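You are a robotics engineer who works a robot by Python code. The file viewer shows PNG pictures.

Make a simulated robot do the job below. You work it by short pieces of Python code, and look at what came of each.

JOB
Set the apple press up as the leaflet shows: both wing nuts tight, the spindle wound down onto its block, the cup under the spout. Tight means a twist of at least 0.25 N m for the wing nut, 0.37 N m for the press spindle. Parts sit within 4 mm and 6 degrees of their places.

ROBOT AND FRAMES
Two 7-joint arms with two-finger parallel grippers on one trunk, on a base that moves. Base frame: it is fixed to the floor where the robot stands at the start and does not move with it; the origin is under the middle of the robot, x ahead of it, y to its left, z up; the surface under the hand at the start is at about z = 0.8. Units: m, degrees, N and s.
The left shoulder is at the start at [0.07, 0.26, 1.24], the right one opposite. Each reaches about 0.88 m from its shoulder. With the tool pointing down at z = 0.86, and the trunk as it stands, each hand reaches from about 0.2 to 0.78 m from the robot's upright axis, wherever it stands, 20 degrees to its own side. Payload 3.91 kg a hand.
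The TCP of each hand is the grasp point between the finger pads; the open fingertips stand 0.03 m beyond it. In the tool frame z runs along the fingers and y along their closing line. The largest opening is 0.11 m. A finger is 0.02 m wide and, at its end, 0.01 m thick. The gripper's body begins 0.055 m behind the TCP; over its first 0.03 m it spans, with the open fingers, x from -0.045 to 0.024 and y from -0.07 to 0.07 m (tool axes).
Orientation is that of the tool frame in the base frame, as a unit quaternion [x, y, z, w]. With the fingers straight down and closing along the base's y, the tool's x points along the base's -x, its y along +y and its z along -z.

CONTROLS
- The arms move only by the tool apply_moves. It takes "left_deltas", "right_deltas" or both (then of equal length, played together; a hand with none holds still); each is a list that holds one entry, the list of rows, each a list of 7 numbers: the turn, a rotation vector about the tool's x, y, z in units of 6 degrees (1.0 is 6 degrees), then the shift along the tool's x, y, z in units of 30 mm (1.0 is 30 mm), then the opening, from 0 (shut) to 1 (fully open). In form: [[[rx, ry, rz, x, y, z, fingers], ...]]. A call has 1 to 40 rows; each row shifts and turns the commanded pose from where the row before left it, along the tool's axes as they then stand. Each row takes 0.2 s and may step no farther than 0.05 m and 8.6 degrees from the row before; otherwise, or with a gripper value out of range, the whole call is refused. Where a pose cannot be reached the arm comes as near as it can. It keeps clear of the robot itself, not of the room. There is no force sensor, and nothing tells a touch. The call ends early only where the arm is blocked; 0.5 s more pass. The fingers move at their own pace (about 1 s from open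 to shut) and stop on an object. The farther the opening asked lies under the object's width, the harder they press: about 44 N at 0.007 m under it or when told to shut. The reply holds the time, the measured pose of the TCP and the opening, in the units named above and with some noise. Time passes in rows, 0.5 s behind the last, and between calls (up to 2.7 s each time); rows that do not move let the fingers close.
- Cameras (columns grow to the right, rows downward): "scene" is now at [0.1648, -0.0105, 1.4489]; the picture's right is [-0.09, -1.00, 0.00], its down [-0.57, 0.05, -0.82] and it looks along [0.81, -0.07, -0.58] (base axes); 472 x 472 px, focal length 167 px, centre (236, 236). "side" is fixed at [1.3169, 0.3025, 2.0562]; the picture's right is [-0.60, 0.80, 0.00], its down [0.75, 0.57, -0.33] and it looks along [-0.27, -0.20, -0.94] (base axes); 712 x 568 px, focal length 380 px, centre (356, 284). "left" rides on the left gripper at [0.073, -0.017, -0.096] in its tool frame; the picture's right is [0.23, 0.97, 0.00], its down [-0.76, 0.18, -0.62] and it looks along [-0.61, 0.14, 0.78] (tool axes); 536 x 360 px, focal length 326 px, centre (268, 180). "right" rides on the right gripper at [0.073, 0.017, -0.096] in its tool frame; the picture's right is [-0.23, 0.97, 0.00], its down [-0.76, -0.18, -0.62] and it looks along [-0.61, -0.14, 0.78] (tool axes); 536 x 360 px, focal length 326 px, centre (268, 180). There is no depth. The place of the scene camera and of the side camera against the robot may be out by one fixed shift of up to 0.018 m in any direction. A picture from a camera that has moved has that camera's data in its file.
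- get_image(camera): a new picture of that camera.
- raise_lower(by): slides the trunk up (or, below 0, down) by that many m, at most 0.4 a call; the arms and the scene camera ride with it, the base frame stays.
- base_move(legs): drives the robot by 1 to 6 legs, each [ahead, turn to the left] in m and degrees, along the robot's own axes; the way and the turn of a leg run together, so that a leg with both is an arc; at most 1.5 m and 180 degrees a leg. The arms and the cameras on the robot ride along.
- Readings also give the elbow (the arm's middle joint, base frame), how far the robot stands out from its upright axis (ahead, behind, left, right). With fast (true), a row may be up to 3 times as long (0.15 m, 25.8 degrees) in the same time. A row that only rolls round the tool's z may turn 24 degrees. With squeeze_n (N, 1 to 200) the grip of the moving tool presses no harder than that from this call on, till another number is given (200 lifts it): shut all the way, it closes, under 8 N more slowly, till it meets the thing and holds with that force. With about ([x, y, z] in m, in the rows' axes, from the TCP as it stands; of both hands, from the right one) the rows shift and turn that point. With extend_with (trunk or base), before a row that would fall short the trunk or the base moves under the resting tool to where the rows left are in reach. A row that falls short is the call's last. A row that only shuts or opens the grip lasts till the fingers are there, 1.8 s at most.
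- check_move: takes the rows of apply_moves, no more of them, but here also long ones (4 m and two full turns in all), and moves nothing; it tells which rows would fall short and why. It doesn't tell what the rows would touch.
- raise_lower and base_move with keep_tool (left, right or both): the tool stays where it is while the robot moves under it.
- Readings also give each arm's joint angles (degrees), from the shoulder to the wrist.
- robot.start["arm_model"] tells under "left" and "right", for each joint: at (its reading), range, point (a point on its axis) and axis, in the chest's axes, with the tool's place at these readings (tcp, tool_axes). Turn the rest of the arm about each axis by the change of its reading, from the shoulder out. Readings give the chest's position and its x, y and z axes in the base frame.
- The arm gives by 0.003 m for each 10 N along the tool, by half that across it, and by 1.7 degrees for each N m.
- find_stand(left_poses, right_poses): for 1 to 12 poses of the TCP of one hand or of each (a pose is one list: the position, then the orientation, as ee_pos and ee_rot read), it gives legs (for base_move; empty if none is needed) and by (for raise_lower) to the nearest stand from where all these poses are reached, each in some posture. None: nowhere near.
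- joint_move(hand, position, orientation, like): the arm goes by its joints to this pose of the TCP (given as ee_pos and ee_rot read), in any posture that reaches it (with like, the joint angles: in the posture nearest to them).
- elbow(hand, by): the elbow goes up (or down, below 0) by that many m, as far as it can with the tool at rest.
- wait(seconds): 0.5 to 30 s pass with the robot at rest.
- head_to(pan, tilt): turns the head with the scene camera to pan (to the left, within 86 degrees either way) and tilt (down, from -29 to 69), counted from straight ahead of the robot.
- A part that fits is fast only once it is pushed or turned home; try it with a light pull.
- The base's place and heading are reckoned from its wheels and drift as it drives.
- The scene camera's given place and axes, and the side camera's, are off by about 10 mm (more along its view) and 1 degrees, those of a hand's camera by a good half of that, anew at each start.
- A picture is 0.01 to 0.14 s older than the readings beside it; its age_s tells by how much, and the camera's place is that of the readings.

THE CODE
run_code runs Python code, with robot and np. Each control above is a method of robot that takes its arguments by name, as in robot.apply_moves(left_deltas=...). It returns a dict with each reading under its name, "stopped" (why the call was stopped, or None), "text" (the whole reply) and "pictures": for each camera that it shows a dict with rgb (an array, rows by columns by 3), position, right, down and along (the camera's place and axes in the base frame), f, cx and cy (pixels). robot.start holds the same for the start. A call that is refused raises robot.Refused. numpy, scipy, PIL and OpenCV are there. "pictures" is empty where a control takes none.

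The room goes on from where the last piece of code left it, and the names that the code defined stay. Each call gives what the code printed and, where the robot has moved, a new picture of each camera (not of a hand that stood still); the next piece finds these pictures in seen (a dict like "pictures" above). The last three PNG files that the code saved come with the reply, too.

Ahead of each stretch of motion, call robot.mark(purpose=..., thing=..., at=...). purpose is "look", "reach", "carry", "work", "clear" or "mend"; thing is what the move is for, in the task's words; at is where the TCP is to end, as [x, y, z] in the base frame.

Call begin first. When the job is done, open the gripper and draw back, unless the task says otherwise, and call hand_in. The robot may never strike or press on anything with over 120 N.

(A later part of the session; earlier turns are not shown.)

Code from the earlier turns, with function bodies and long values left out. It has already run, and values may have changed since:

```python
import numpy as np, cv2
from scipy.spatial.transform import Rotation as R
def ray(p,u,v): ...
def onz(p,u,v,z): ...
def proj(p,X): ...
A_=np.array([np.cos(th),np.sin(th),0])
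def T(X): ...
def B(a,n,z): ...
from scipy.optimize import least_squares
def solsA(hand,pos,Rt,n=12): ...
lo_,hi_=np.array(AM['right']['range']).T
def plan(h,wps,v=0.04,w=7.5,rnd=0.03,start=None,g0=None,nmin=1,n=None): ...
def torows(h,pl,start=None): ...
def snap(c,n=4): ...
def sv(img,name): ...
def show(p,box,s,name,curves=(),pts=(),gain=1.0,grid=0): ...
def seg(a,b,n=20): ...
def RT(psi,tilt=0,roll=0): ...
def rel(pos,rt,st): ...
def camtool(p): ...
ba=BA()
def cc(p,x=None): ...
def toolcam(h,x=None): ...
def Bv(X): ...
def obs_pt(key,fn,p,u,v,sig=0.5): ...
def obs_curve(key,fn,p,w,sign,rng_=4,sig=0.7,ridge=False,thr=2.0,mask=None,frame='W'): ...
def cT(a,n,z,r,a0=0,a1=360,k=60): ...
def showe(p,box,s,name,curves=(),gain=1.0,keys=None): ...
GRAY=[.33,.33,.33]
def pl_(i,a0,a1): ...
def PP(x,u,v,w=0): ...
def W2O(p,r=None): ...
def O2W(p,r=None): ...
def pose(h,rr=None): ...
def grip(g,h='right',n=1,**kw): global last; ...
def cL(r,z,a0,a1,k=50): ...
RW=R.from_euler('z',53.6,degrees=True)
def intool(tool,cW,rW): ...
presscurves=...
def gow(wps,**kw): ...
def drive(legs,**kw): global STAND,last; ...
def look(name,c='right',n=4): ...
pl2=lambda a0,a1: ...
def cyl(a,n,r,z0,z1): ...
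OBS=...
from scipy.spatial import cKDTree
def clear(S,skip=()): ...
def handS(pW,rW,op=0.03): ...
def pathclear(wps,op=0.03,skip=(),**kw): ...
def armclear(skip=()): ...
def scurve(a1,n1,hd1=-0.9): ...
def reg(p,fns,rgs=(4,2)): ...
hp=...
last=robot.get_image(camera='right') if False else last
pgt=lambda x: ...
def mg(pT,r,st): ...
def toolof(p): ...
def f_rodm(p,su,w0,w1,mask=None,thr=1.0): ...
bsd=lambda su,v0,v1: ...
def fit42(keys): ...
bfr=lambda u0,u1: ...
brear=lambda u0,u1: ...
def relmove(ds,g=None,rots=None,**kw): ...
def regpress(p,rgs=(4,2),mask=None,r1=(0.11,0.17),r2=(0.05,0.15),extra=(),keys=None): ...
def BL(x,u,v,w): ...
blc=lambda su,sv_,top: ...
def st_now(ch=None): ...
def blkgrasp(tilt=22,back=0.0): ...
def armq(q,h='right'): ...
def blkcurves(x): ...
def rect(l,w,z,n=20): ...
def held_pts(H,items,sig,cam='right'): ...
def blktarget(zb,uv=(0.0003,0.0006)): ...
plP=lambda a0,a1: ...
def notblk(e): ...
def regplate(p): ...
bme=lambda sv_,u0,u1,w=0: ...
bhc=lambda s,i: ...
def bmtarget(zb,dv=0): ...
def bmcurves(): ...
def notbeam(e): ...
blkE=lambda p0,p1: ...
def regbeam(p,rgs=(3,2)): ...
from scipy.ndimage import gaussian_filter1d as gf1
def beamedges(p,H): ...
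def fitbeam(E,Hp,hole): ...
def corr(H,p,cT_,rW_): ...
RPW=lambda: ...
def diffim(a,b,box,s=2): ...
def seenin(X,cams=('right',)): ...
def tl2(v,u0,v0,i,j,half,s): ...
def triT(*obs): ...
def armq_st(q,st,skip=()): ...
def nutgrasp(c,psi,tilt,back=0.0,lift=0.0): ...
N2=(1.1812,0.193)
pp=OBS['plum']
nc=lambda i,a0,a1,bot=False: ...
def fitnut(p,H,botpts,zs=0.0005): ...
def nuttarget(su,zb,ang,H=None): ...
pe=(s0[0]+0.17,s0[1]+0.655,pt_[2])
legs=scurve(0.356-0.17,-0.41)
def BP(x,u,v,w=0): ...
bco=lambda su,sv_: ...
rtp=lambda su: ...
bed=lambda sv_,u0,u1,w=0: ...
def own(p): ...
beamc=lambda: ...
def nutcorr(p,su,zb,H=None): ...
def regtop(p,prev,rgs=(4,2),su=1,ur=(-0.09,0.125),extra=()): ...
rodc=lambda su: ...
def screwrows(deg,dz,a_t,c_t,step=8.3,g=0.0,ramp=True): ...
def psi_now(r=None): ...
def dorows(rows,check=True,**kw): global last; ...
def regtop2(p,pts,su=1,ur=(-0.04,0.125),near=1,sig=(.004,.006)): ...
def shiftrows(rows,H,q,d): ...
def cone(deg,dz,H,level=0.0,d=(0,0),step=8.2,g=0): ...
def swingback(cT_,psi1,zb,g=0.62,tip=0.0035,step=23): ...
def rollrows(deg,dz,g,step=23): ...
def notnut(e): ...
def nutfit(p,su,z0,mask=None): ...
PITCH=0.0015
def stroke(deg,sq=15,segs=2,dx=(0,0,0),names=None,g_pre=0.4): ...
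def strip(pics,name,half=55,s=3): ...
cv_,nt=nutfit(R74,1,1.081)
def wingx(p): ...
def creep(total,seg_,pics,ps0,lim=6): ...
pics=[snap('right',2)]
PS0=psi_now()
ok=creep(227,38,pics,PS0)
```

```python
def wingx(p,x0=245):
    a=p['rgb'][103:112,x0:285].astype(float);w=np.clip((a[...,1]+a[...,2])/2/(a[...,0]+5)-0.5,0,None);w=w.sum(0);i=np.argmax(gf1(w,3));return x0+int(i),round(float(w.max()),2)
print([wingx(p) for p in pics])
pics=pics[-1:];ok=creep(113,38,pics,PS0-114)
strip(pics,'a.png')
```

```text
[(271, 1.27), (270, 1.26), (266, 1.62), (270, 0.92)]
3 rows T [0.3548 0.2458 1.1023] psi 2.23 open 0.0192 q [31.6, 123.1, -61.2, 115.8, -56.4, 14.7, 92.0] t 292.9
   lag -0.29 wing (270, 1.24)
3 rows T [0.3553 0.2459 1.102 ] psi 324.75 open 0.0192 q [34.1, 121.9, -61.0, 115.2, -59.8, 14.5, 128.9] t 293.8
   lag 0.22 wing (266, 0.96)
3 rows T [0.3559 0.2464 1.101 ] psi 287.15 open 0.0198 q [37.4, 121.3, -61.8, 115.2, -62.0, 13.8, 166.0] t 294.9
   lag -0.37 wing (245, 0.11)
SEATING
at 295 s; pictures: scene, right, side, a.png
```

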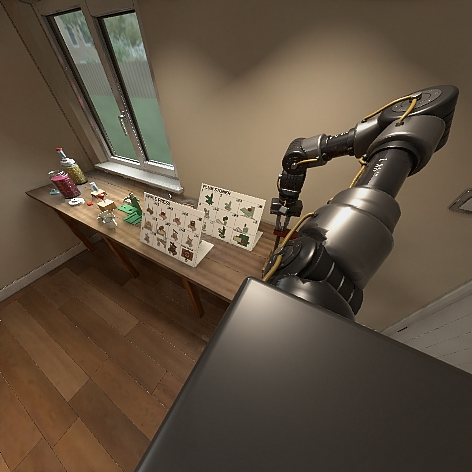

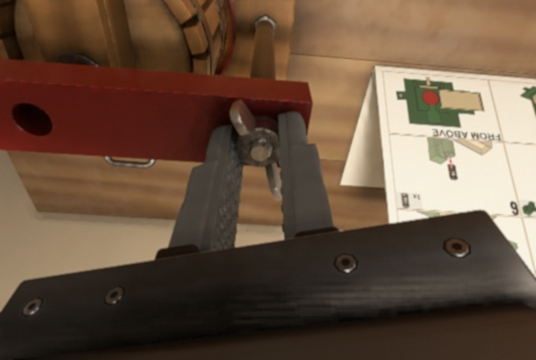

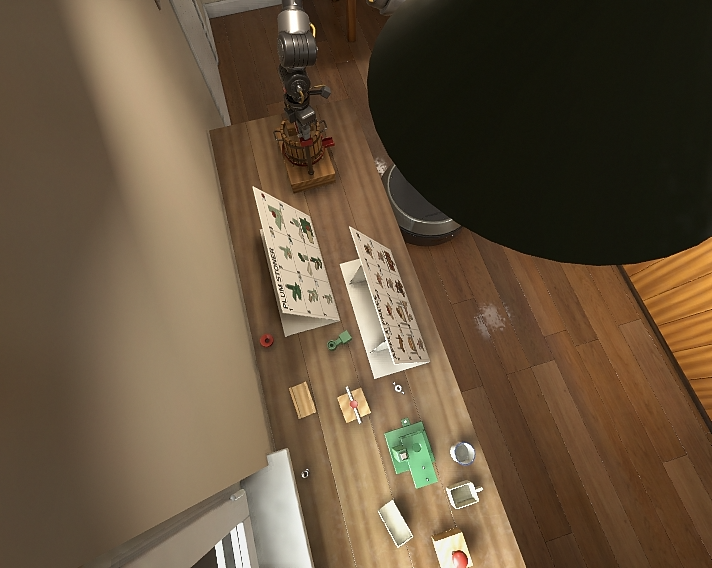

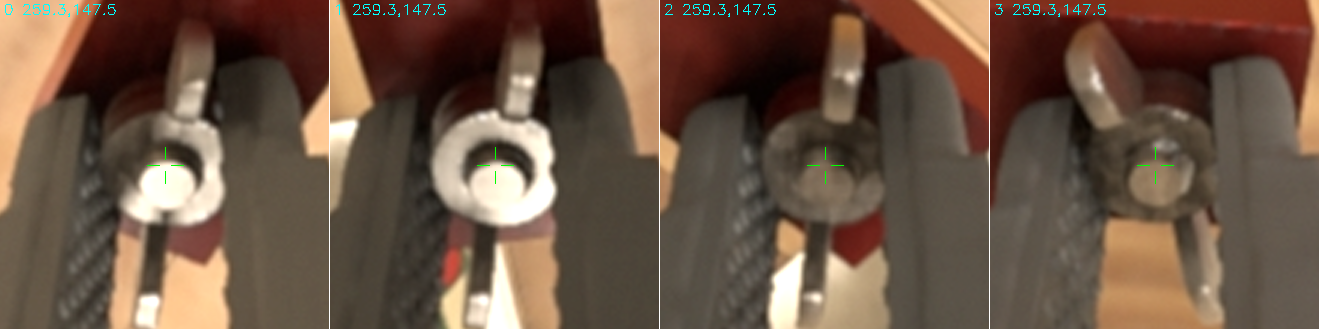

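```python
def psi_avg(n=8):
    v=[]
    for _ in range(n):
        p=robot.get_image(camera='right')['pictures']['right'];p=dict(p,cam='right');v.append(psi_now(O2W(*camtool(p))[1]))
    v=np.array(v);v=v[0]+(v-v[0]+180)%360-180;return v.mean(),v.std()
def wingang(p):
    """direction of the wings against the hand, from the best fit of the two wing edges"""
    return wingx(p,222)
grip(0.3);dorows(rollrows(-36,0,0.3));grip(0,squeeze_n=30)
PS0,sd=psi_avg();print('start',PS0,sd);pics=[snap('right',3)];done=0
for d in(4,4):
    dorows(rollrows(d,0,0));done+=d;ps,sd=psi_avg();pics.append(snap('right',3));print('   lag',round(ps-(PS0-done),2),round(sd,2))
strip(pics,'a.png',s=4)
```

```text
opening 0.033 stopped None T [0.3562 0.2465 1.101 ]
3 rows T [0.3554 0.2467 1.1015] psi 323.56 open 0.033 q [34.4, 122.2, -61.5, 115.3, -59.1, 14.3, 129.9] t 296.7
opening 0.0187 stopped None T [0.3558 0.2458 1.1014]
start 323.293383057239 0.0
1 rows T [0.3556 0.2461 1.1016] psi 319.84 open 0.0186 q [34.7, 122.2, -61.5, 115.4, -59.4, 14.3, 133.7] t 298.1
   lag 0.61 0.0
1 rows T [0.356  0.2461 1.1013] psi 315.77 open 0.0186 q [35.0, 122.0, -61.5, 115.3, -59.7, 14.3, 137.7] t 298.7
   lag 0.38 0.0
at 299 s; pictures: scene, right, side, a.png
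```

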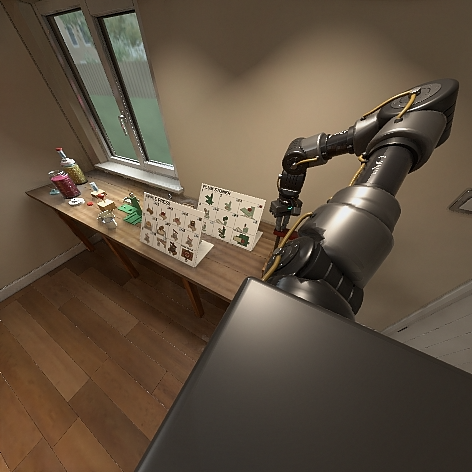

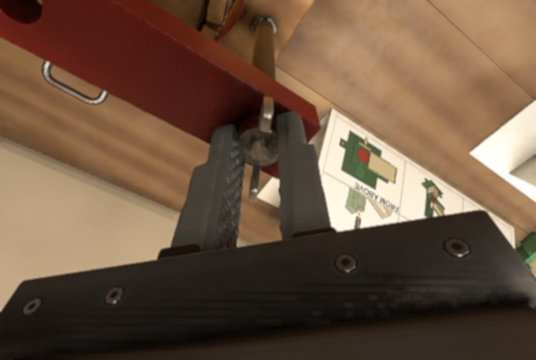

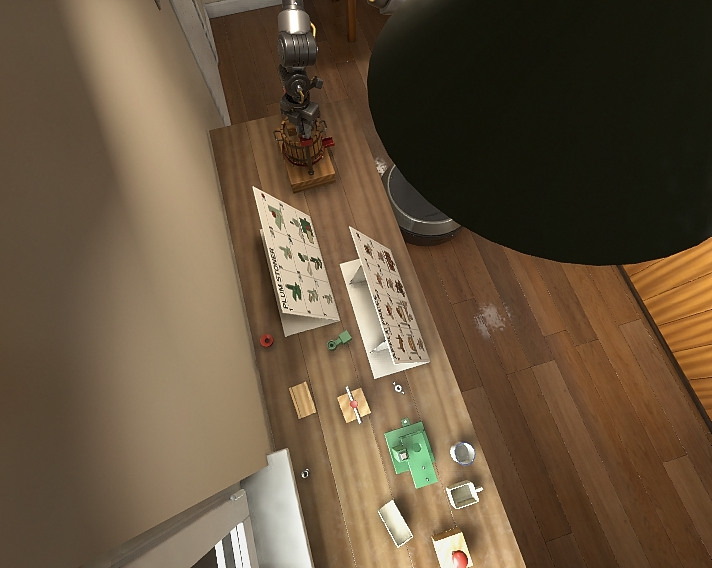

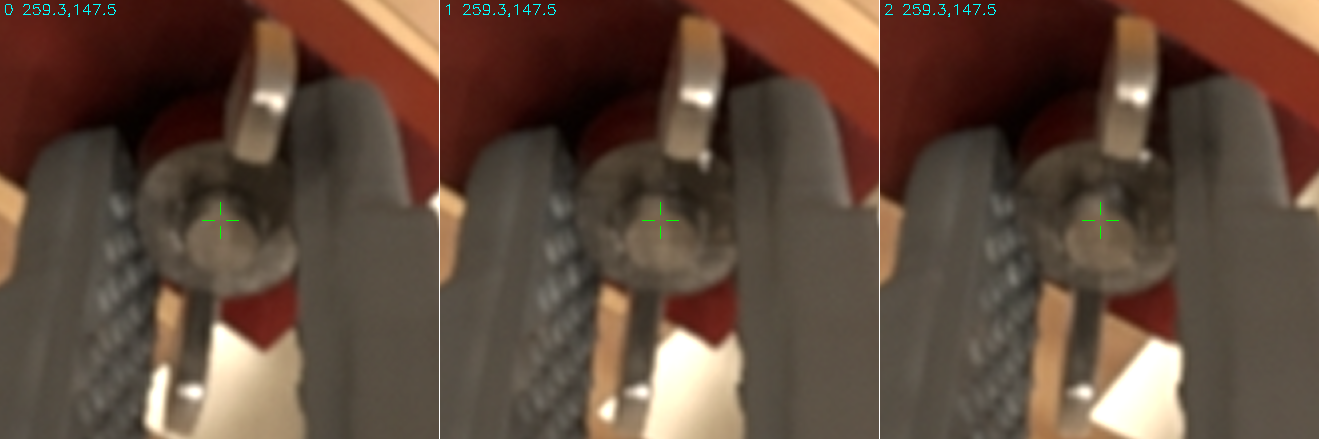

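```python
pics=pics[-1:]
for d in(5,5,5):
    dorows(rollrows(d,0,0));done+=d;ps,sd=psi_avg(1);pics.append(snap('right',3));print('   lag',round(ps-(PS0-done),2),round(psi_now()-(PS0+0.1-done),2))
strip(pics,'a.png',s=3)
```

```text
1 rows T [0.3561 0.2461 1.1014] psi 310.68 open 0.0185 q [35.4, 121.9, -61.5, 115.3, -60.1, 14.3, 142.7] t 299.5
   lag 0.4 0.29
1 rows T [0.3562 0.2462 1.1016] psi 305.8 open 0.0186 q [35.8, 121.8, -61.5, 115.2, -60.5, 14.4, 147.5] t 300.1
   lag 0.53 0.4
1 rows T [0.3562 0.2463 1.1016] psi 301.09 open 0.0186 q [36.2, 121.7, -61.6, 115.1, -60.8, 14.4, 152.0] t 300.5
   lag 0.83 0.7
at 301 s; pictures: scene, right, side, a.png
```

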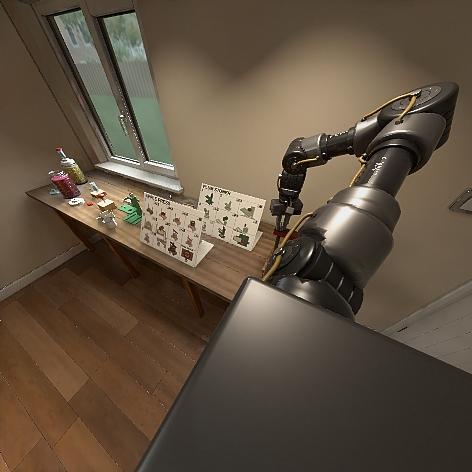

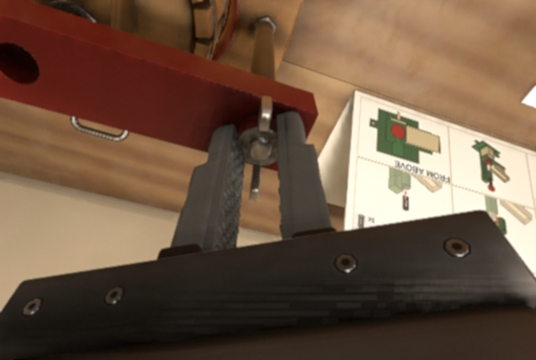

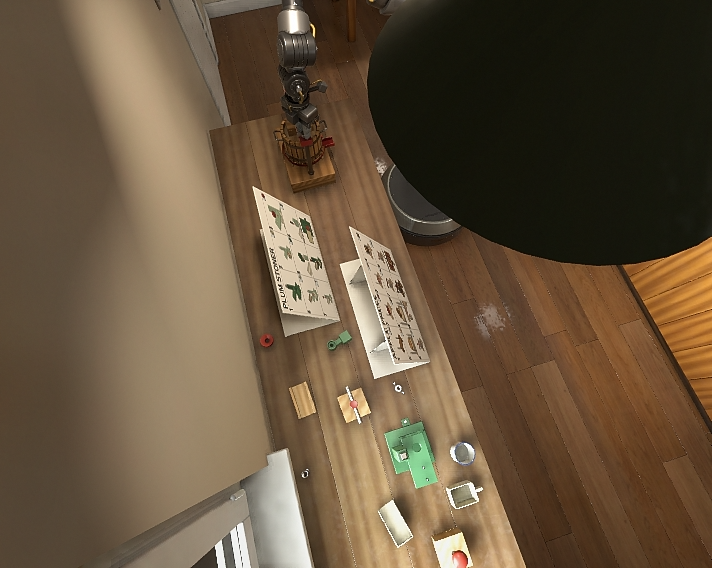

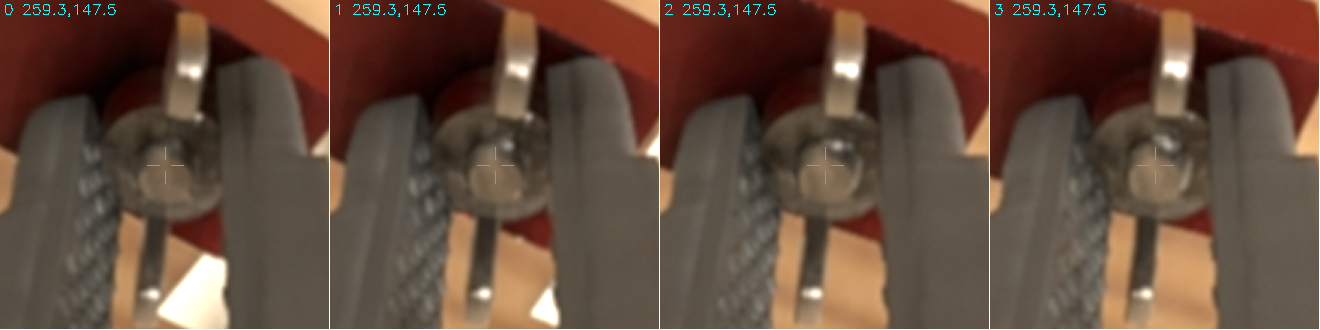

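```python
pics=pics[-1:]
for d in(6,6):
    dorows(rollrows(d,0,0));done+=d;ps,sd=psi_avg(1);pics.append(snap('right',3));print('   lag',round(ps-(PS0-done),2),round(psi_now()-(PS0+0.1-done),2))
strip(pics,'a.png',s=4)
look('R75',n=6);pl_before=psi_now()
showe(R75,(0,0,536,260),2.4,'b.png',[beamc(),presscurves(ba.x)[0],pl2(0.1,0.7)(ba.x),ba.x['lfc'][None]],gain=1.3)
```

```text
1 rows T [0.356  0.2461 1.1014] psi 295.14 open 0.0186 q [36.6, 121.5, -61.7, 115.0, -61.2, 14.4, 157.9] t 301.1
   lag 0.89 0.74
1 rows T [0.356  0.2463 1.1016] psi 289.09 open 0.0189 q [36.9, 121.3, -61.5, 114.9, -61.9, 14.3, 163.9] t 301.6
   lag 0.84 0.7
at 302 s; pictures: scene, right, side, a.png, b.png
```

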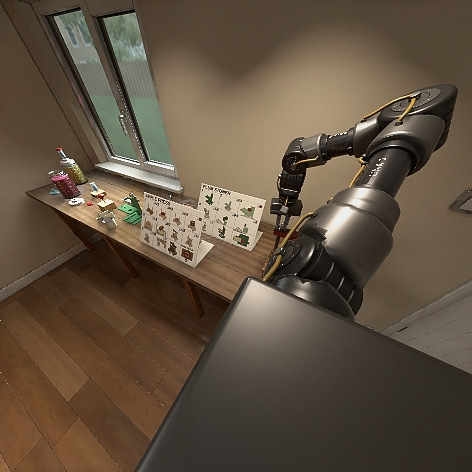

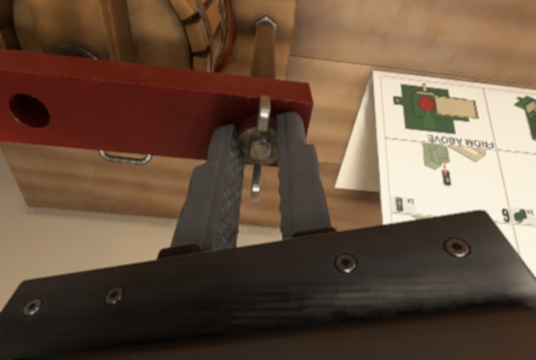

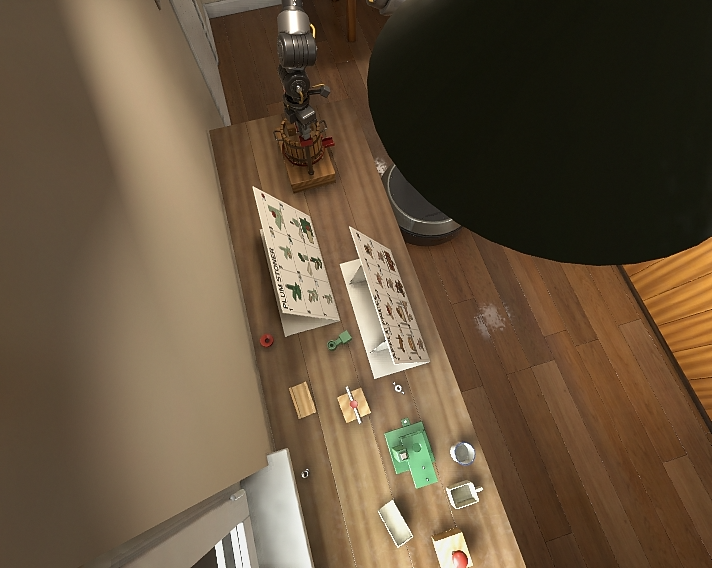

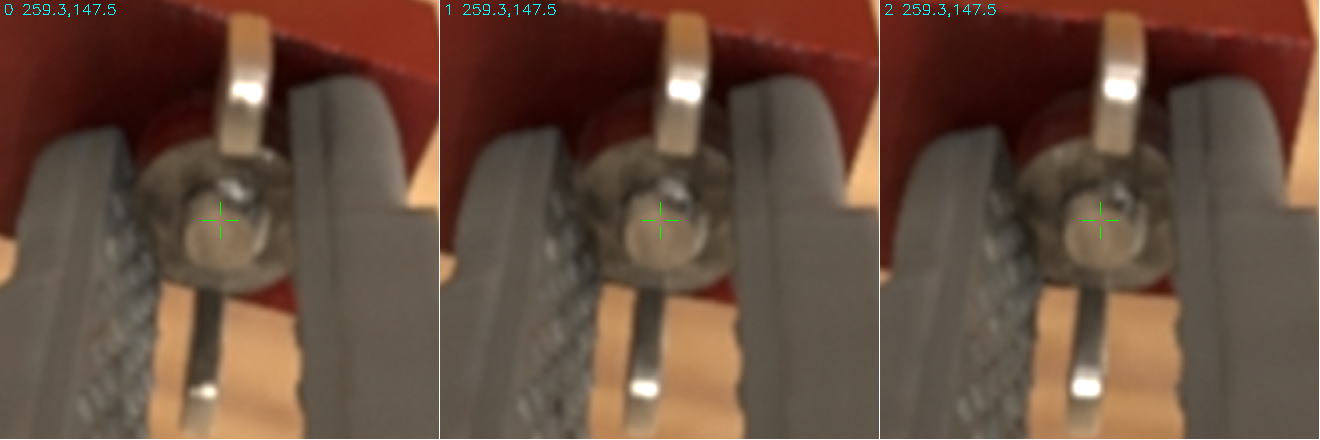

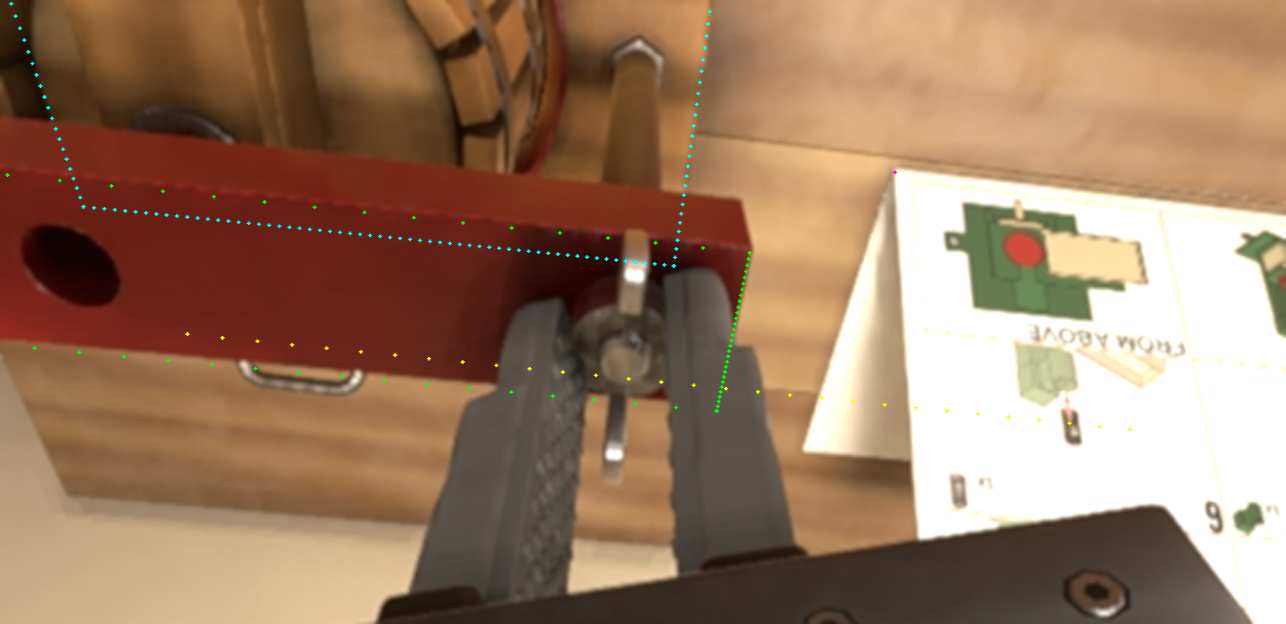

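```python
def yawchange(p,q,pts3):
    """turn of the hand (deg, anticlockwise from above) from view p to view q, from fixed points (table coords) tracked in the picture"""
    c_=cc(p);uv=proj(c_,Bv(pts3)).astype(np.float32);g0=hp(cv2.cvtColor(p['rgb'],cv2.COLOR_RGB2GRAY));g1=hp(cv2.cvtColor(q['rgb'],cv2.COLOR_RGB2GRAY))
    u1,st,er=cv2.calcOpticalFlowPyrLK(g0,g1,uv,None,winSize=(15,15),maxLevel=2);tp=toolof(p)[0];W=Bv(pts3)
    def f(v):
        X=R.from_rotvec(v[3:]).inv().apply(W-tp-v[:3])+tp;return np.r_[((proj(c_,X)-u1)/0.15).ravel(),v/[.002,.002,.002,.003,.003,.05]]
    s=least_squares(f,np.zeros(6),x_scale=1e-3,loss='soft_l1');print('shift mm',(s.x[:3]*1e3).round(2),'turn',np.degrees(s.x[3:]).round(3),'rms',np.sqrt(np.mean(s.fun[:-6]**2)).round(1));return np.degrees(s.x[5])
grip(0.6)
look('R76',n=6);print('readings',psi_now()-pl_before)
def onplane(p,u,v,P0,nrm):
    o,d=ray(cc(p),u,v);return T(o+d*((P0-o)@nrm)/(d@nrm))
nl=np.cross(A_,B(0.49,0.455,1.067)-B(0.49,0.30,0.803));nl/=np.linalg.norm(nl)
P3=[onplane(R75,u,v,B(0.49,0.30,0.803),nl) for u,v in[(373,71),(402,86),(427,103),(477,100),(405,126),(436,152),(447,178),(399,204),(505,215),(525,98),(490,152)]]
P3+=[T(onz(cc(R75),u,v,z)) for u,v,z in[(265,18,0.87),(335,188,0.80),(30,110,1.0667),(103,153,0.977),(148,158,0.977),(312,103,1.0667),(205,30,0.9888),(70,48,1.016),(28,205,0.8)]]
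yawchange(R75,R76,np.array(P3))
```

```text
opening 0.0662 stopped None T [0.356  0.2467 1.1022]
readings -0.7425906406823515
shift mm [0.   0.14 0.52] turn [-0.068 -0.349 -0.772] rms 54.0
at 303 s; pictures: scene, right, side
```

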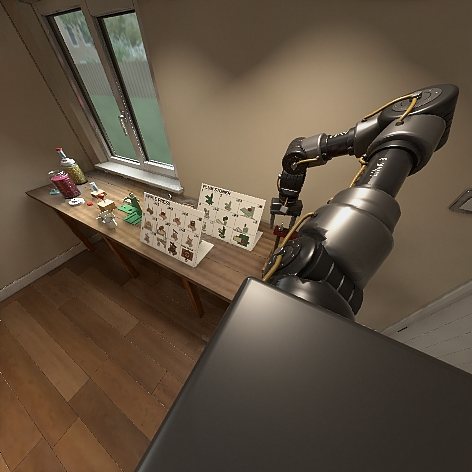

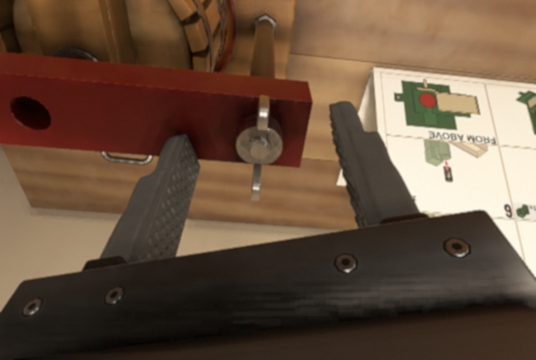

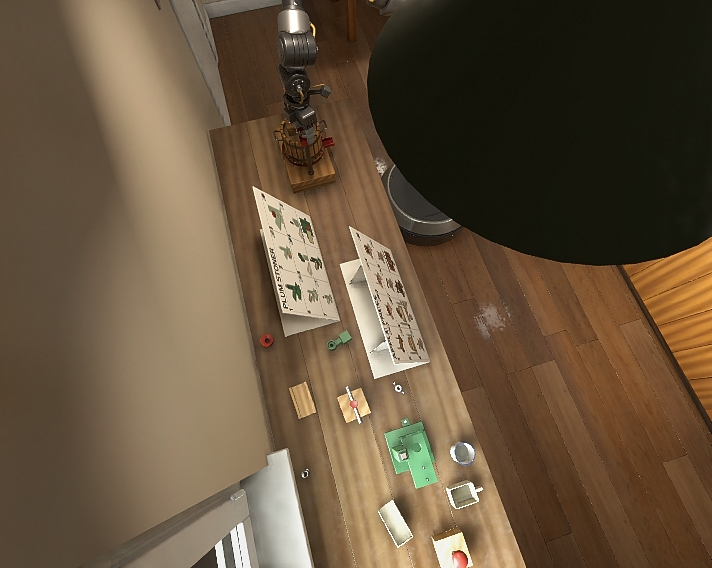

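```python
for psi,tl in((185,-15),(195,-15),(185,-18)):
    P_,r=nutgrasp(N2,psi,tl);print(psi,tl,clear(handS(B(*P_),r,0.04),('wn2',))[1:4])
    for st in((1.1,-0.45),(1.16,-0.45),(1.22,-0.46),(1.16,-0.5)):
        s=(*st,-0.9,1.32);Q,_=solsA('right',*rel(B(*P_),r,s),n=16);Q=Q[(Q[:,2]>-100)&(Q[:,2]<-25)]
        if len(Q): m=np.minimum(Q-lo_,hi_-Q).min(1);print('   ',st,m.max().round(),[(int(q[2]),armq_st(q,s)[0]) for q in Q[np.argsort(Q[:,2])]],'high',mg((1.25,0.2,1.15),r,s))
```

```text
185 -15 [(0.022, 'stoner'), (0.027, 'apple'), (0.066, 'holder')]
    (1.1, -0.45) 45.0 [(-86, 0.046), (-71, 0.047), (-46, 0.047), (-42, 0.047), (-37, 0.047), (-27, 0.047)] high (17, -87)
    (1.16, -0.45) 43.0 [(-92, 0.047), (-89, 0.047), (-77, 0.047), (-58, 0.047), (-57, 0.047), (-52, 0.047), (-48, 0.047), (-38, 0.047)] high (14, -93)
    (1.22, -0.46) 45.0 [(-97, 0.047), (-88, 0.047), (-52, 0.047), (-52, 0.047)] high (12, -103)
    (1.16, -0.5) 53.0 [(-83, 0.047), (-79, 0.047), (-33, 0.047), (-33, 0.047), (-33, 0.047), (-33, 0.047), (-33, 0.047)] high (18, -102)
195 -15 [(0.022, 'apple'), (0.022, 'stoner'), (0.07, 'holder')]
    (1.1, -0.45) 43.0 [(-74, 0.045), (-39, 0.045)] high (13, -94)
    (1.16, -0.45) 41.0 [(-94, 0.045), (-73, 0.045), (-47, 0.045)] high (15, -102)
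    (1.22, -0.46) 43.0 [(-99, 0.045), (-87, 0.045), (-82, 0.045), (-58, 0.045), (-57, 0.045), (-42, 0.045)] high (11, -111)
    (1.16, -0.5) 51.0 [(-89, 0.045), (-81, 0.045), (-79, 0.045), (-74, 0.045), (-58, 0.045), (-40, 0.045), (-37, 0.045), (-33, 0.045)] high (17, -111)
185 -18 [(0.016, 'stoner'), (0.031, 'apple'), (0.065, 'holder')]
    (1.1, -0.45) 26.0 [(-27, 0.055)] high (16, -86)
    (1.16, -0.45) 43.0 [(-88, 0.055), (-84, 0.055), (-39, 0.055), (-29, 0.055), (-28, 0.055), (-28, 0.055)] high (6, -88)
    (1.22, -0.46) 45.0 [(-96, 0.055), (-57, 0.055), (-55, 0.055), (-39, 0.055)] high (11, -101)
    (1.16, -0.5) 27.0 [(-44, 0.055), (-28, 0.055), (-28, 0.055)] high (18, -101)
at 303 s; pictures: none, as the robot has not moved
```

```python
OBS['nutA']=cyl(*PP(ba.x,0.1083,0)[:2],0.025,1.067,1.09)
pn=T(O2W(pose('right')[0]));s0=st_now();pg_,rg_=nutgrasp(N2,183,-14)
robot.mark(purpose='clear',thing='wing nut',at=[float(v) for v in W2O(B(pn[0],pn[1],1.16))])
dorows(rollrows(-230,0.055,0.6),squeeze_n=200)
robot.mark(purpose='reach',thing='second wing nut',at=[float(v) for v in W2O(B(*pg_))])
pe=(s0[0]+0.175,s0[1]+0.665,1.16)
gow([(pe,rg_,0.36)],w=8.4)
legs=scurve(1.12,-0.47);print(legs)
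drive(legs)
look('R77');look('D77','side')
print(T(O2W(pose('right')[0])))
pp=OBS['apple']
showe(R77,(0,0,536,300),2.5,'a.png',[cT(*N2,0.811,0.0105,0,360,20),pp[pp[:,0]>1.13],pl_(0,1.14,1.28)(ba.x),pl_(1,1.0,1.28)(ba.x)])
```

```text
Traceback (most recent call last):
  File "code170", line 4, in <module>
    dorows(rollrows(-230,0.055,0.6),squeeze_n=200)
    ~~~~~~^^^^^^^^^^^^^^^^^^^^^^^^^^^^^^^^^^^^^^^^
  File "code147", line 18, in dorows
    last=robot.apply_moves(right_deltas=[rows[i:i+40]],**kw)
Refused: row 1 steps farther than a row can; nothing moved
at 303 s; pictures: scene, side
```

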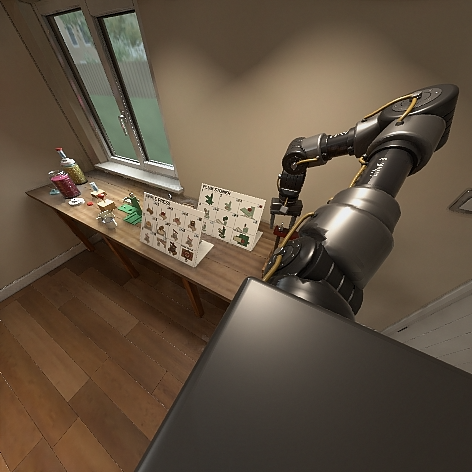

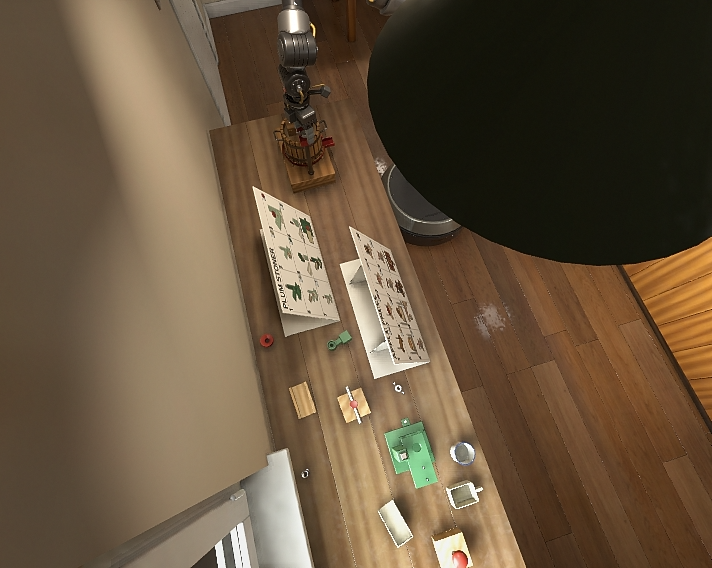

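```python
def rows_from(wps,start,g0,**kw):
    pl=plan('right',[(*W2O(B(*w[0]),w[1]),*w[2:]) for w in wps],start=start,g0=g0,**kw);return torows('right',pl,start),pl[-1][:2]
def after(start,rows):
    p,r=start
    for row in rows: p=p+r.apply(np.array(row[3:6])*0.03);r=r*R.from_rotvec(np.radians(np.array(row[:3])*6))
    return p,r
pe=(s0[0]+0.175,s0[1]+0.665,1.16)
st_=pose('right');ps=psi_now()
r1,e1=rows_from([((pn[0],pn[1],1.16),RT(ps+20),0.6)],st_,0.6,v=0.03,w=8.2)
r2=rollrows(-((160-ps-20)%360),0,0.5);e2=after(e1,r2)
r3,_=rows_from([(pe,rg_,0.36)],e2,0.5,w=8.2)
dorows(r1+r2+r3,squeeze_n=200)
legs=scurve(1.12,-0.47);print(legs)
drive(legs)
look('R77');look('D77','side')
print(T(O2W(pose('right')[0])))
pp=OBS['apple']
showe(R77,(0,0,536,300),2.5,'a.png',[cT(*N2,0.811,0.0105,0,360,20),pp[pp[:,0]>1.13],pl_(0,1.14,1.28)(ba.x),pl_(1,1.0,1.28)(ba.x)])
```

```text
20 rows T [0.3562 0.253  1.1598] psi 182.94 open 0.0397 q [1.2, 134.2, -47.6, 111.6, -49.8, 29.3, -85.8] t 307.8
[[0.4708, 8.88], [0.4708, -8.84]]
stand 11 at [ 1.1183 -0.4706] heading -1.2 stopped None t 313.6
[1.288  0.1962 1.1605]
at 314 s; pictures: scene, right, left, side, a.png
```

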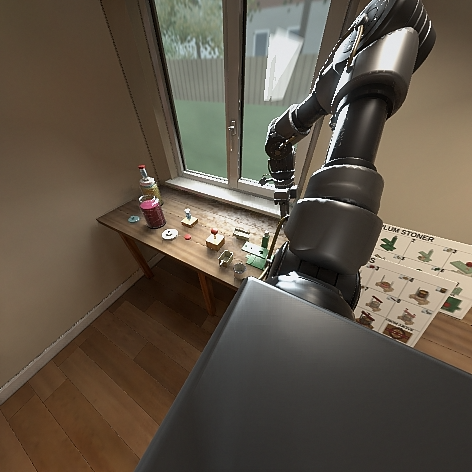

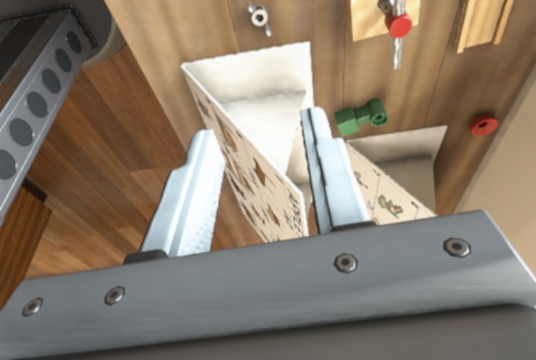

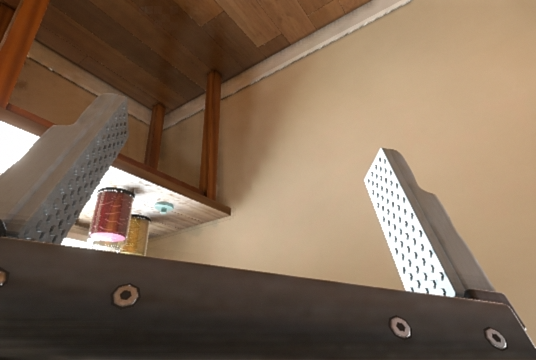

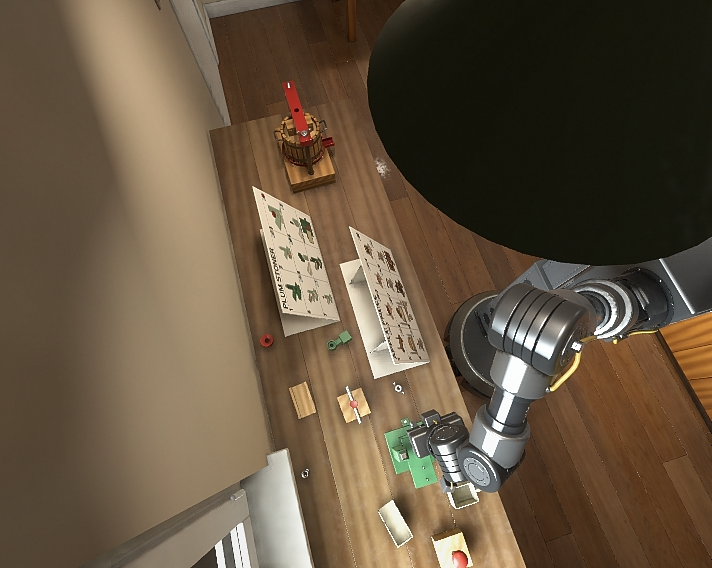

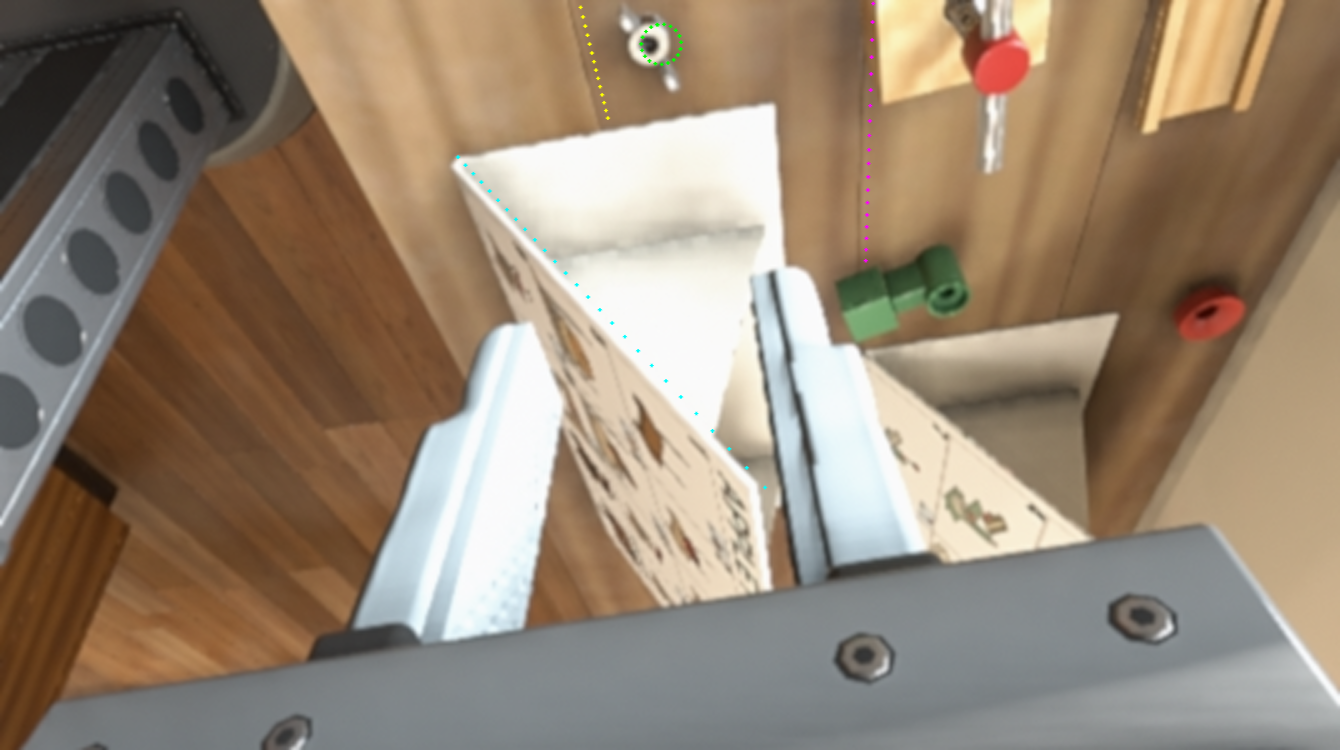

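```python
obs_pt('wn2',lambda x:np.array([*N2,0.8115]),R77,650/2.5,45/2.5,0.7);obs_pt('lfb','lfb',R77,774/2.5,103/2.5,1.0)
reg(R77,[lambda rg:obs_curve('pk0',pl_(0,1.145,1.2),R77,GRAY,0,rg,ridge=True,thr=0.4),lambda rg:obs_curve('pk1',pl_(1,1.02,1.12),R77,GRAY,0,rg,ridge=True,thr=0.4),lambda rg:obs_curve('pk2',pl2(0.93,1.12),R77,GRAY,0,rg,ridge=True,thr=0.4)],rgs=(3,2))
print('top corner',T(onz(cc(R77),755/2.5,482/2.5,1.067)),'foot',T(onz(cc(R77),455/2.5,163/2.5,0.803)))
pg_,rg_=nutgrasp(N2,183,-14);ph_,_=nutgrasp(N2,183,-14,0.035)
wps=[((1.232,0.19,1.06),rg_,0.36),((1.208,0.19,0.94),rg_,0.36),(ph_,rg_,0.36)];print(pathclear(wps),pathclear(wps+[(pg_,rg_,0.3)],skip=('wn2',)))
```

```text
{'wn2@R77': 0.3, 'lfb@R77': 0.5, 'pk0@R77': 0.7, 'pk1@R77': 0.4, 'pk2@R77': 0.2}
st11 [-0.0126 -0.0313  0.0278] +- [0.0025 0.0007 0.0031]
vR77 [-0.     -0.0001  0.0001  0.0002  0.      0.    ] +- [0.0004 0.0004 0.0004 0.001  0.001  0.001 ]
top corner [1.1386 0.2151 1.067 ] foot [1.1322 0.0644 0.803 ]
[(0.015, 'stoner'), (0.015, 'wn2'), (0.029, 'apple'), (0.038, 'table')] [(0.004, 'table'), (0.016, 'stoner'), (0.027, 'apple'), (0.065, 'holder')]
at 314 s; pictures: none, as the robot has not moved
```

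```python
OBS['apple']=np.vstack([OBS['apple'],seg([1.1322,0.0644,0.803],[1.1386,0.2151,1.067],60)])
S=handS(B(*pg_),rg_,0.033);dd,ii=cKDTree(OBS['stoner']).query(S[:,:3]);j=np.argmin(dd-S[:,3]);print(S[j],OBS['stoner'][ii[j]])
wps=[((1.228,0.19,1.06),rg_,0.36),((1.205,0.19,0.94),rg_,0.36),(ph_,rg_,0.36)];print(pathclear(wps))
gow(wps,v=0.032,rnd=0.03);armclear()
look('R78',n=6)
showe(R78,(160,20,400,200),5,'a.png',[cT(*N2,0.8115,0.0105,0,360,20)])
```

```text
[1.2961 0.208  0.9211 0.028 ] [1.3375 0.2375 0.9264]
[(0.015, 'wn2'), (0.016, 'stoner'), (0.028, 'apple'), (0.038, 'table')]
right 12 rows; err mm [-0.7 -0.3 -0.3] deg [ 0.02 -0.09 -0.05]
t 316.5 stopped None base [0.633, 0.6876, 50.8] chest 1.3198
  left T [ 1.66   -0.7444  1.2272] [-0.026, 0.975, 0.065, 0.211] open 0.1099 q [-33.7, 129.8, 37.6, 119.2, -46.8, 13.3, 108.1]
  right T [1.1894 0.2251 0.8662] [0.881, 0.458, -0.107, 0.056] open 0.0397 q [1.3, 98.3, -71.6, 101.4, -33.5, -2.6, -90.0]
elbow [1.1817 0.1731 1.3455] wrist [1.2412 0.1891 1.0506] arm [(0.056, 'apple'), (0.087, 'stoner')] hand [(0.015, 'wn2'), (0.018, 'stoner'), (0.027, 'apple')]
at 317 s; pictures: scene, right, side, a.png
```

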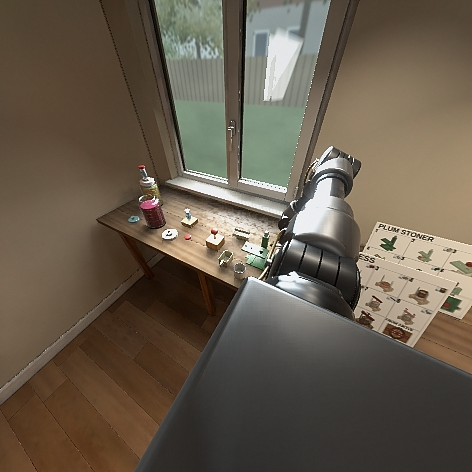

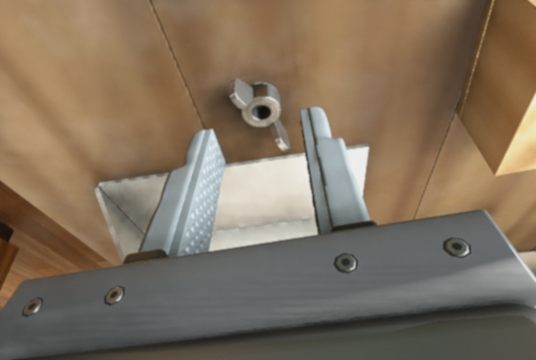

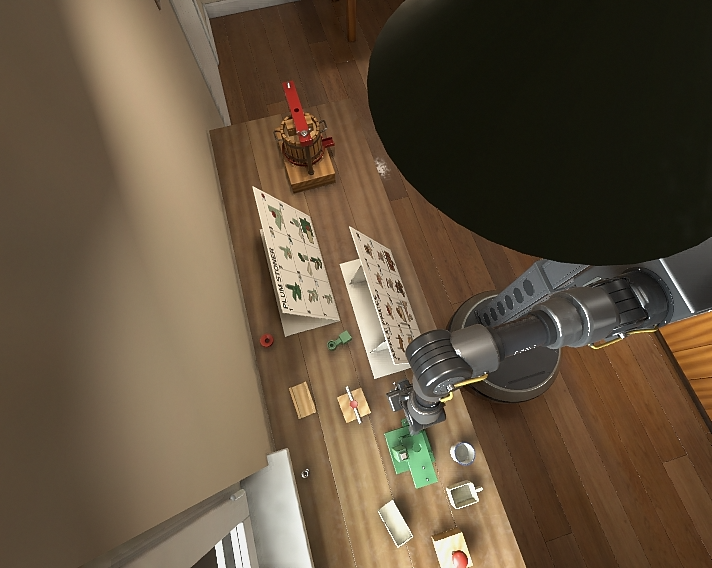

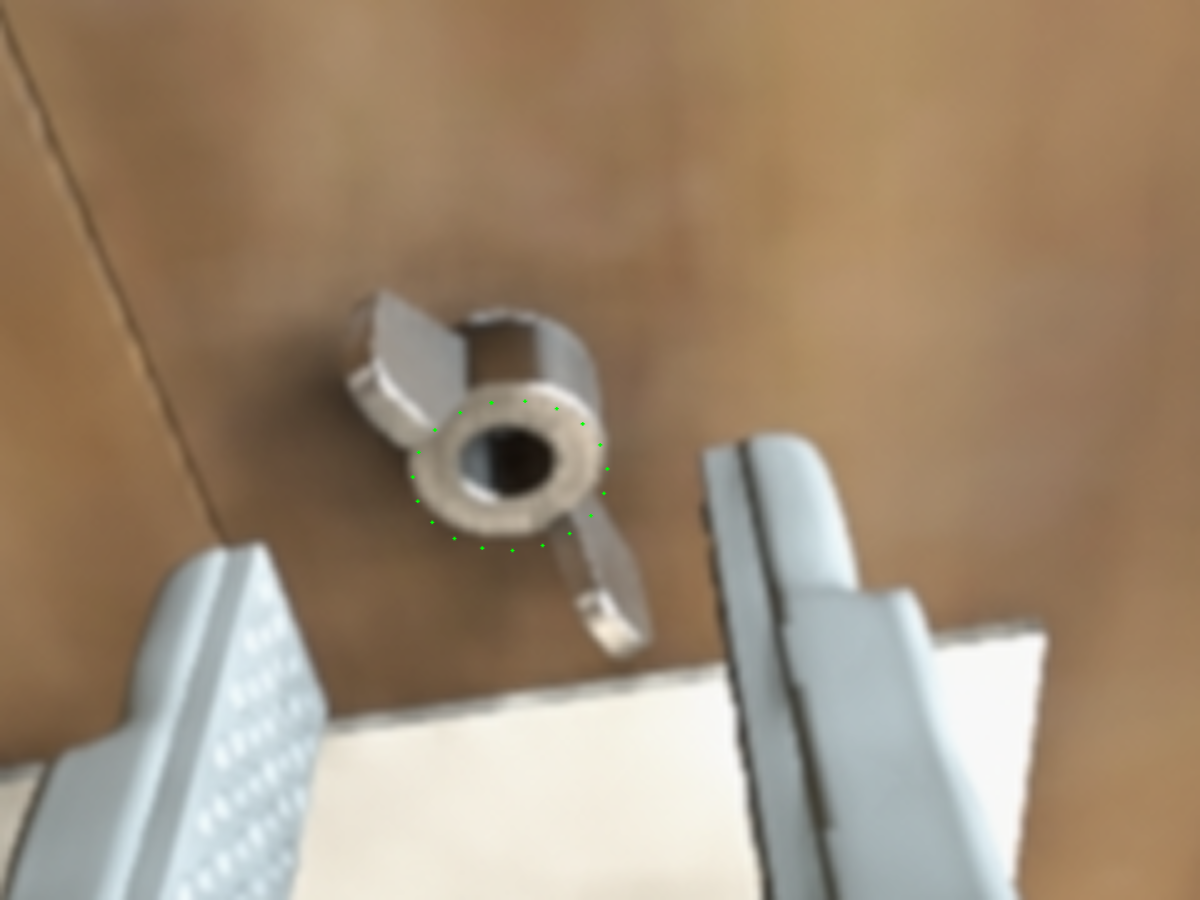

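```python
X=T(onz(cc(R78),160+508/5,20+460/5,0.8115));print(X)
wa=T(onz(cc(R78),160+372/5,20+385/5,0.82));wb=T(onz(cc(R78),160+610/5,20+625/5,0.82));d=wb-wa;WD=np.degrees(np.arctan2(-d[1],d[0]))%360;print(WD)
N2=(X[0],X[1])
pg_,rg_=nutgrasp(N2,WD-21,-14);pa_,_=nutgrasp(N2,WD-21,-14,0.018)
wps=[(pa_,rg_,0.35),(pg_,rg_,0.33)];print(pathclear(wps,skip=('wn2',)))
gow(wps,v=0.012,rnd=0.005)
grip(0)
look('R79',n=6);TOOL79=O2W(*pose('right'))
Hb=intool(TOOL79,B(*N2,0.7989),RW*R.from_euler('z',WD,degrees=True));print(Hb[0],Hb[1].as_euler('zyx',degrees=True))
show(dict(toolcam('right'),rgb=R79['rgb']),(180,70,340,220),6,'a.png',[Hb[0]+Hb[1].apply(cL(r,z,0,360,30)) for r,z in((0.0103,0.0124),(0.005,0.0124),(0.0108,0))],gain=1.2)
```

```text
[1.1838 0.1933 0.8115]
205.0811776980737
[(0.004, 'table'), (0.022, 'stoner'), (0.028, 'apple'), (0.065, 'holder')]
right 5 rows; err mm [ 1.4  1.1 -0.1] deg [0.15 0.02 0.1 ]
t 317.8 stopped None base [0.633, 0.6876, 50.8] chest 1.3198
  left T [ 1.66   -0.7441  1.2273] [-0.026, 0.975, 0.065, 0.211] open 0.1099 q [-33.7, 129.8, 37.6, 119.2, -46.8, 13.3, 108.1]
  right T [1.1861 0.2274 0.8324] [0.876, 0.468, -0.107, 0.056] open 0.037 q [0.4, 93.5, -71.9, 96.7, -32.4, -3.5, -92.6]
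opening 0.0186 stopped None T [1.192  0.1933 0.8326]
[ 0.0001 -0.0005  0.0347] [-159.1293  -13.8908  179.9013]
at 319 s; pictures: scene, right, side, a.png
```

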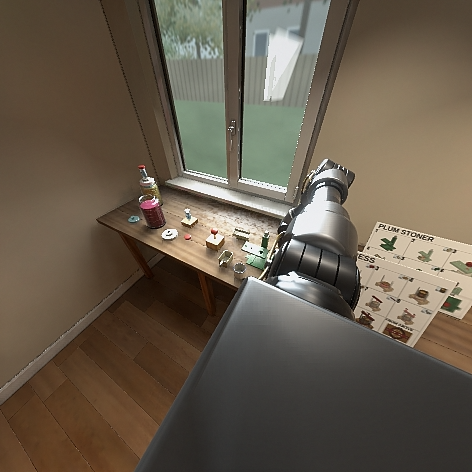

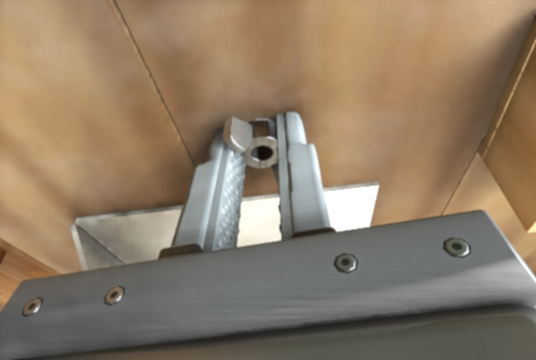

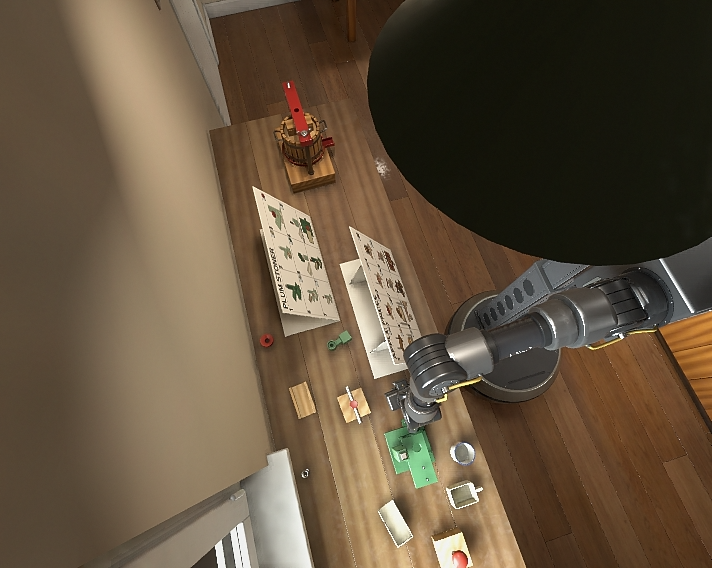

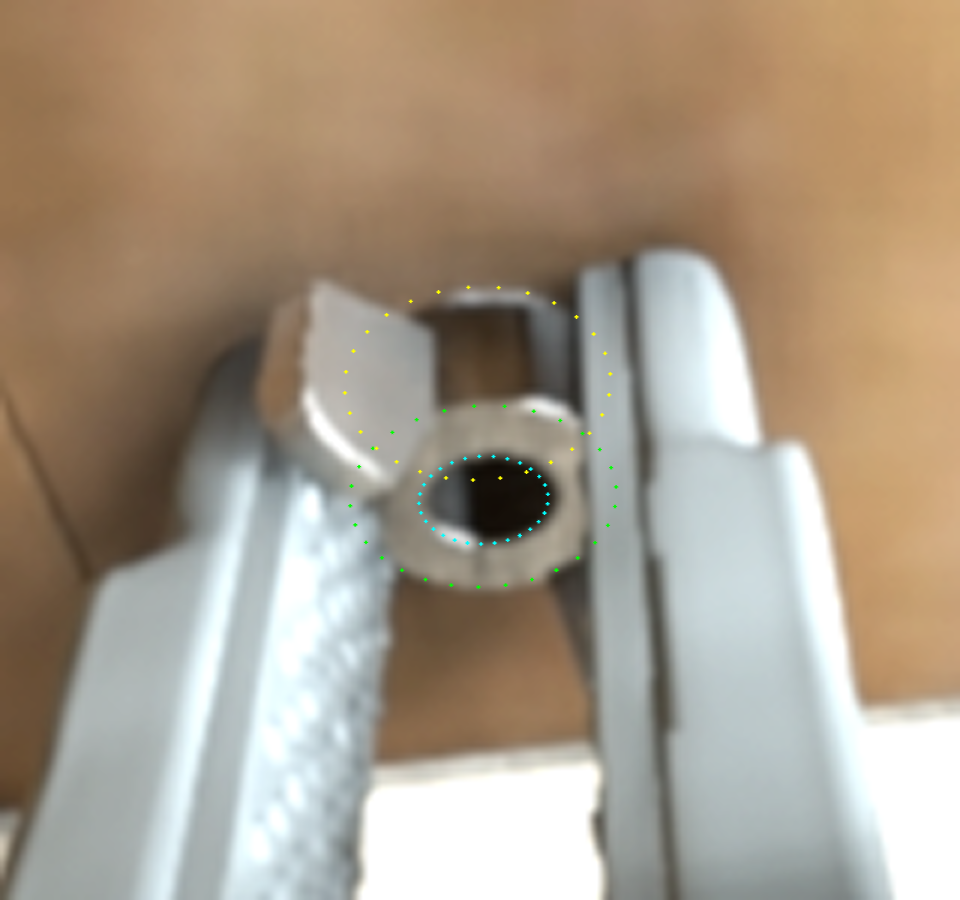

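```python
HN2,im=fitnut(R79,Hb,[(180+450/6,70+293/6),(180+490/6,70+288/6),(180+530/6,70+292/6),(180+560/6,70+304/6)]);sv(im,'a.png');print(HN2[0])
for xr,nr in((0.17,-0.41),(0.17,-0.45),(0.22,-0.44)):
    s=(0.1396-xr,nr,-0.9,1.32);print(xr,nr,[mg(*nuttarget(-1,1.083,a+21,HN2),s) for a in(250,200,130,60,0,-50)])
```

```text
rms {'hnb@x': 0.2, 'hno@R79': 0.7, 'hni@R79': 0.3}
hn [0.0003 0.0007 0.     0.0123 0.0106 0.005  0.0105] +- [0.0005 0.0003 0.0005 0.0004 0.0001 0.0001 0.0004]
[0.0001 0.0003 0.0347]
0.17 -0.41 [(18, -144), (21, -97), (25, -41), (21, 22), (19, 86), (17, 146)]
0.17 -0.45 [(-1, None), (14, -99), (25, -48), (24, 19), (21, 80), (18, 140)]
0.22 -0.44 [(24, -145), (20, -98), (18, -33), (28, 23), (23, 89), (22, 145)]
at 319 s; pictures: a.png
```

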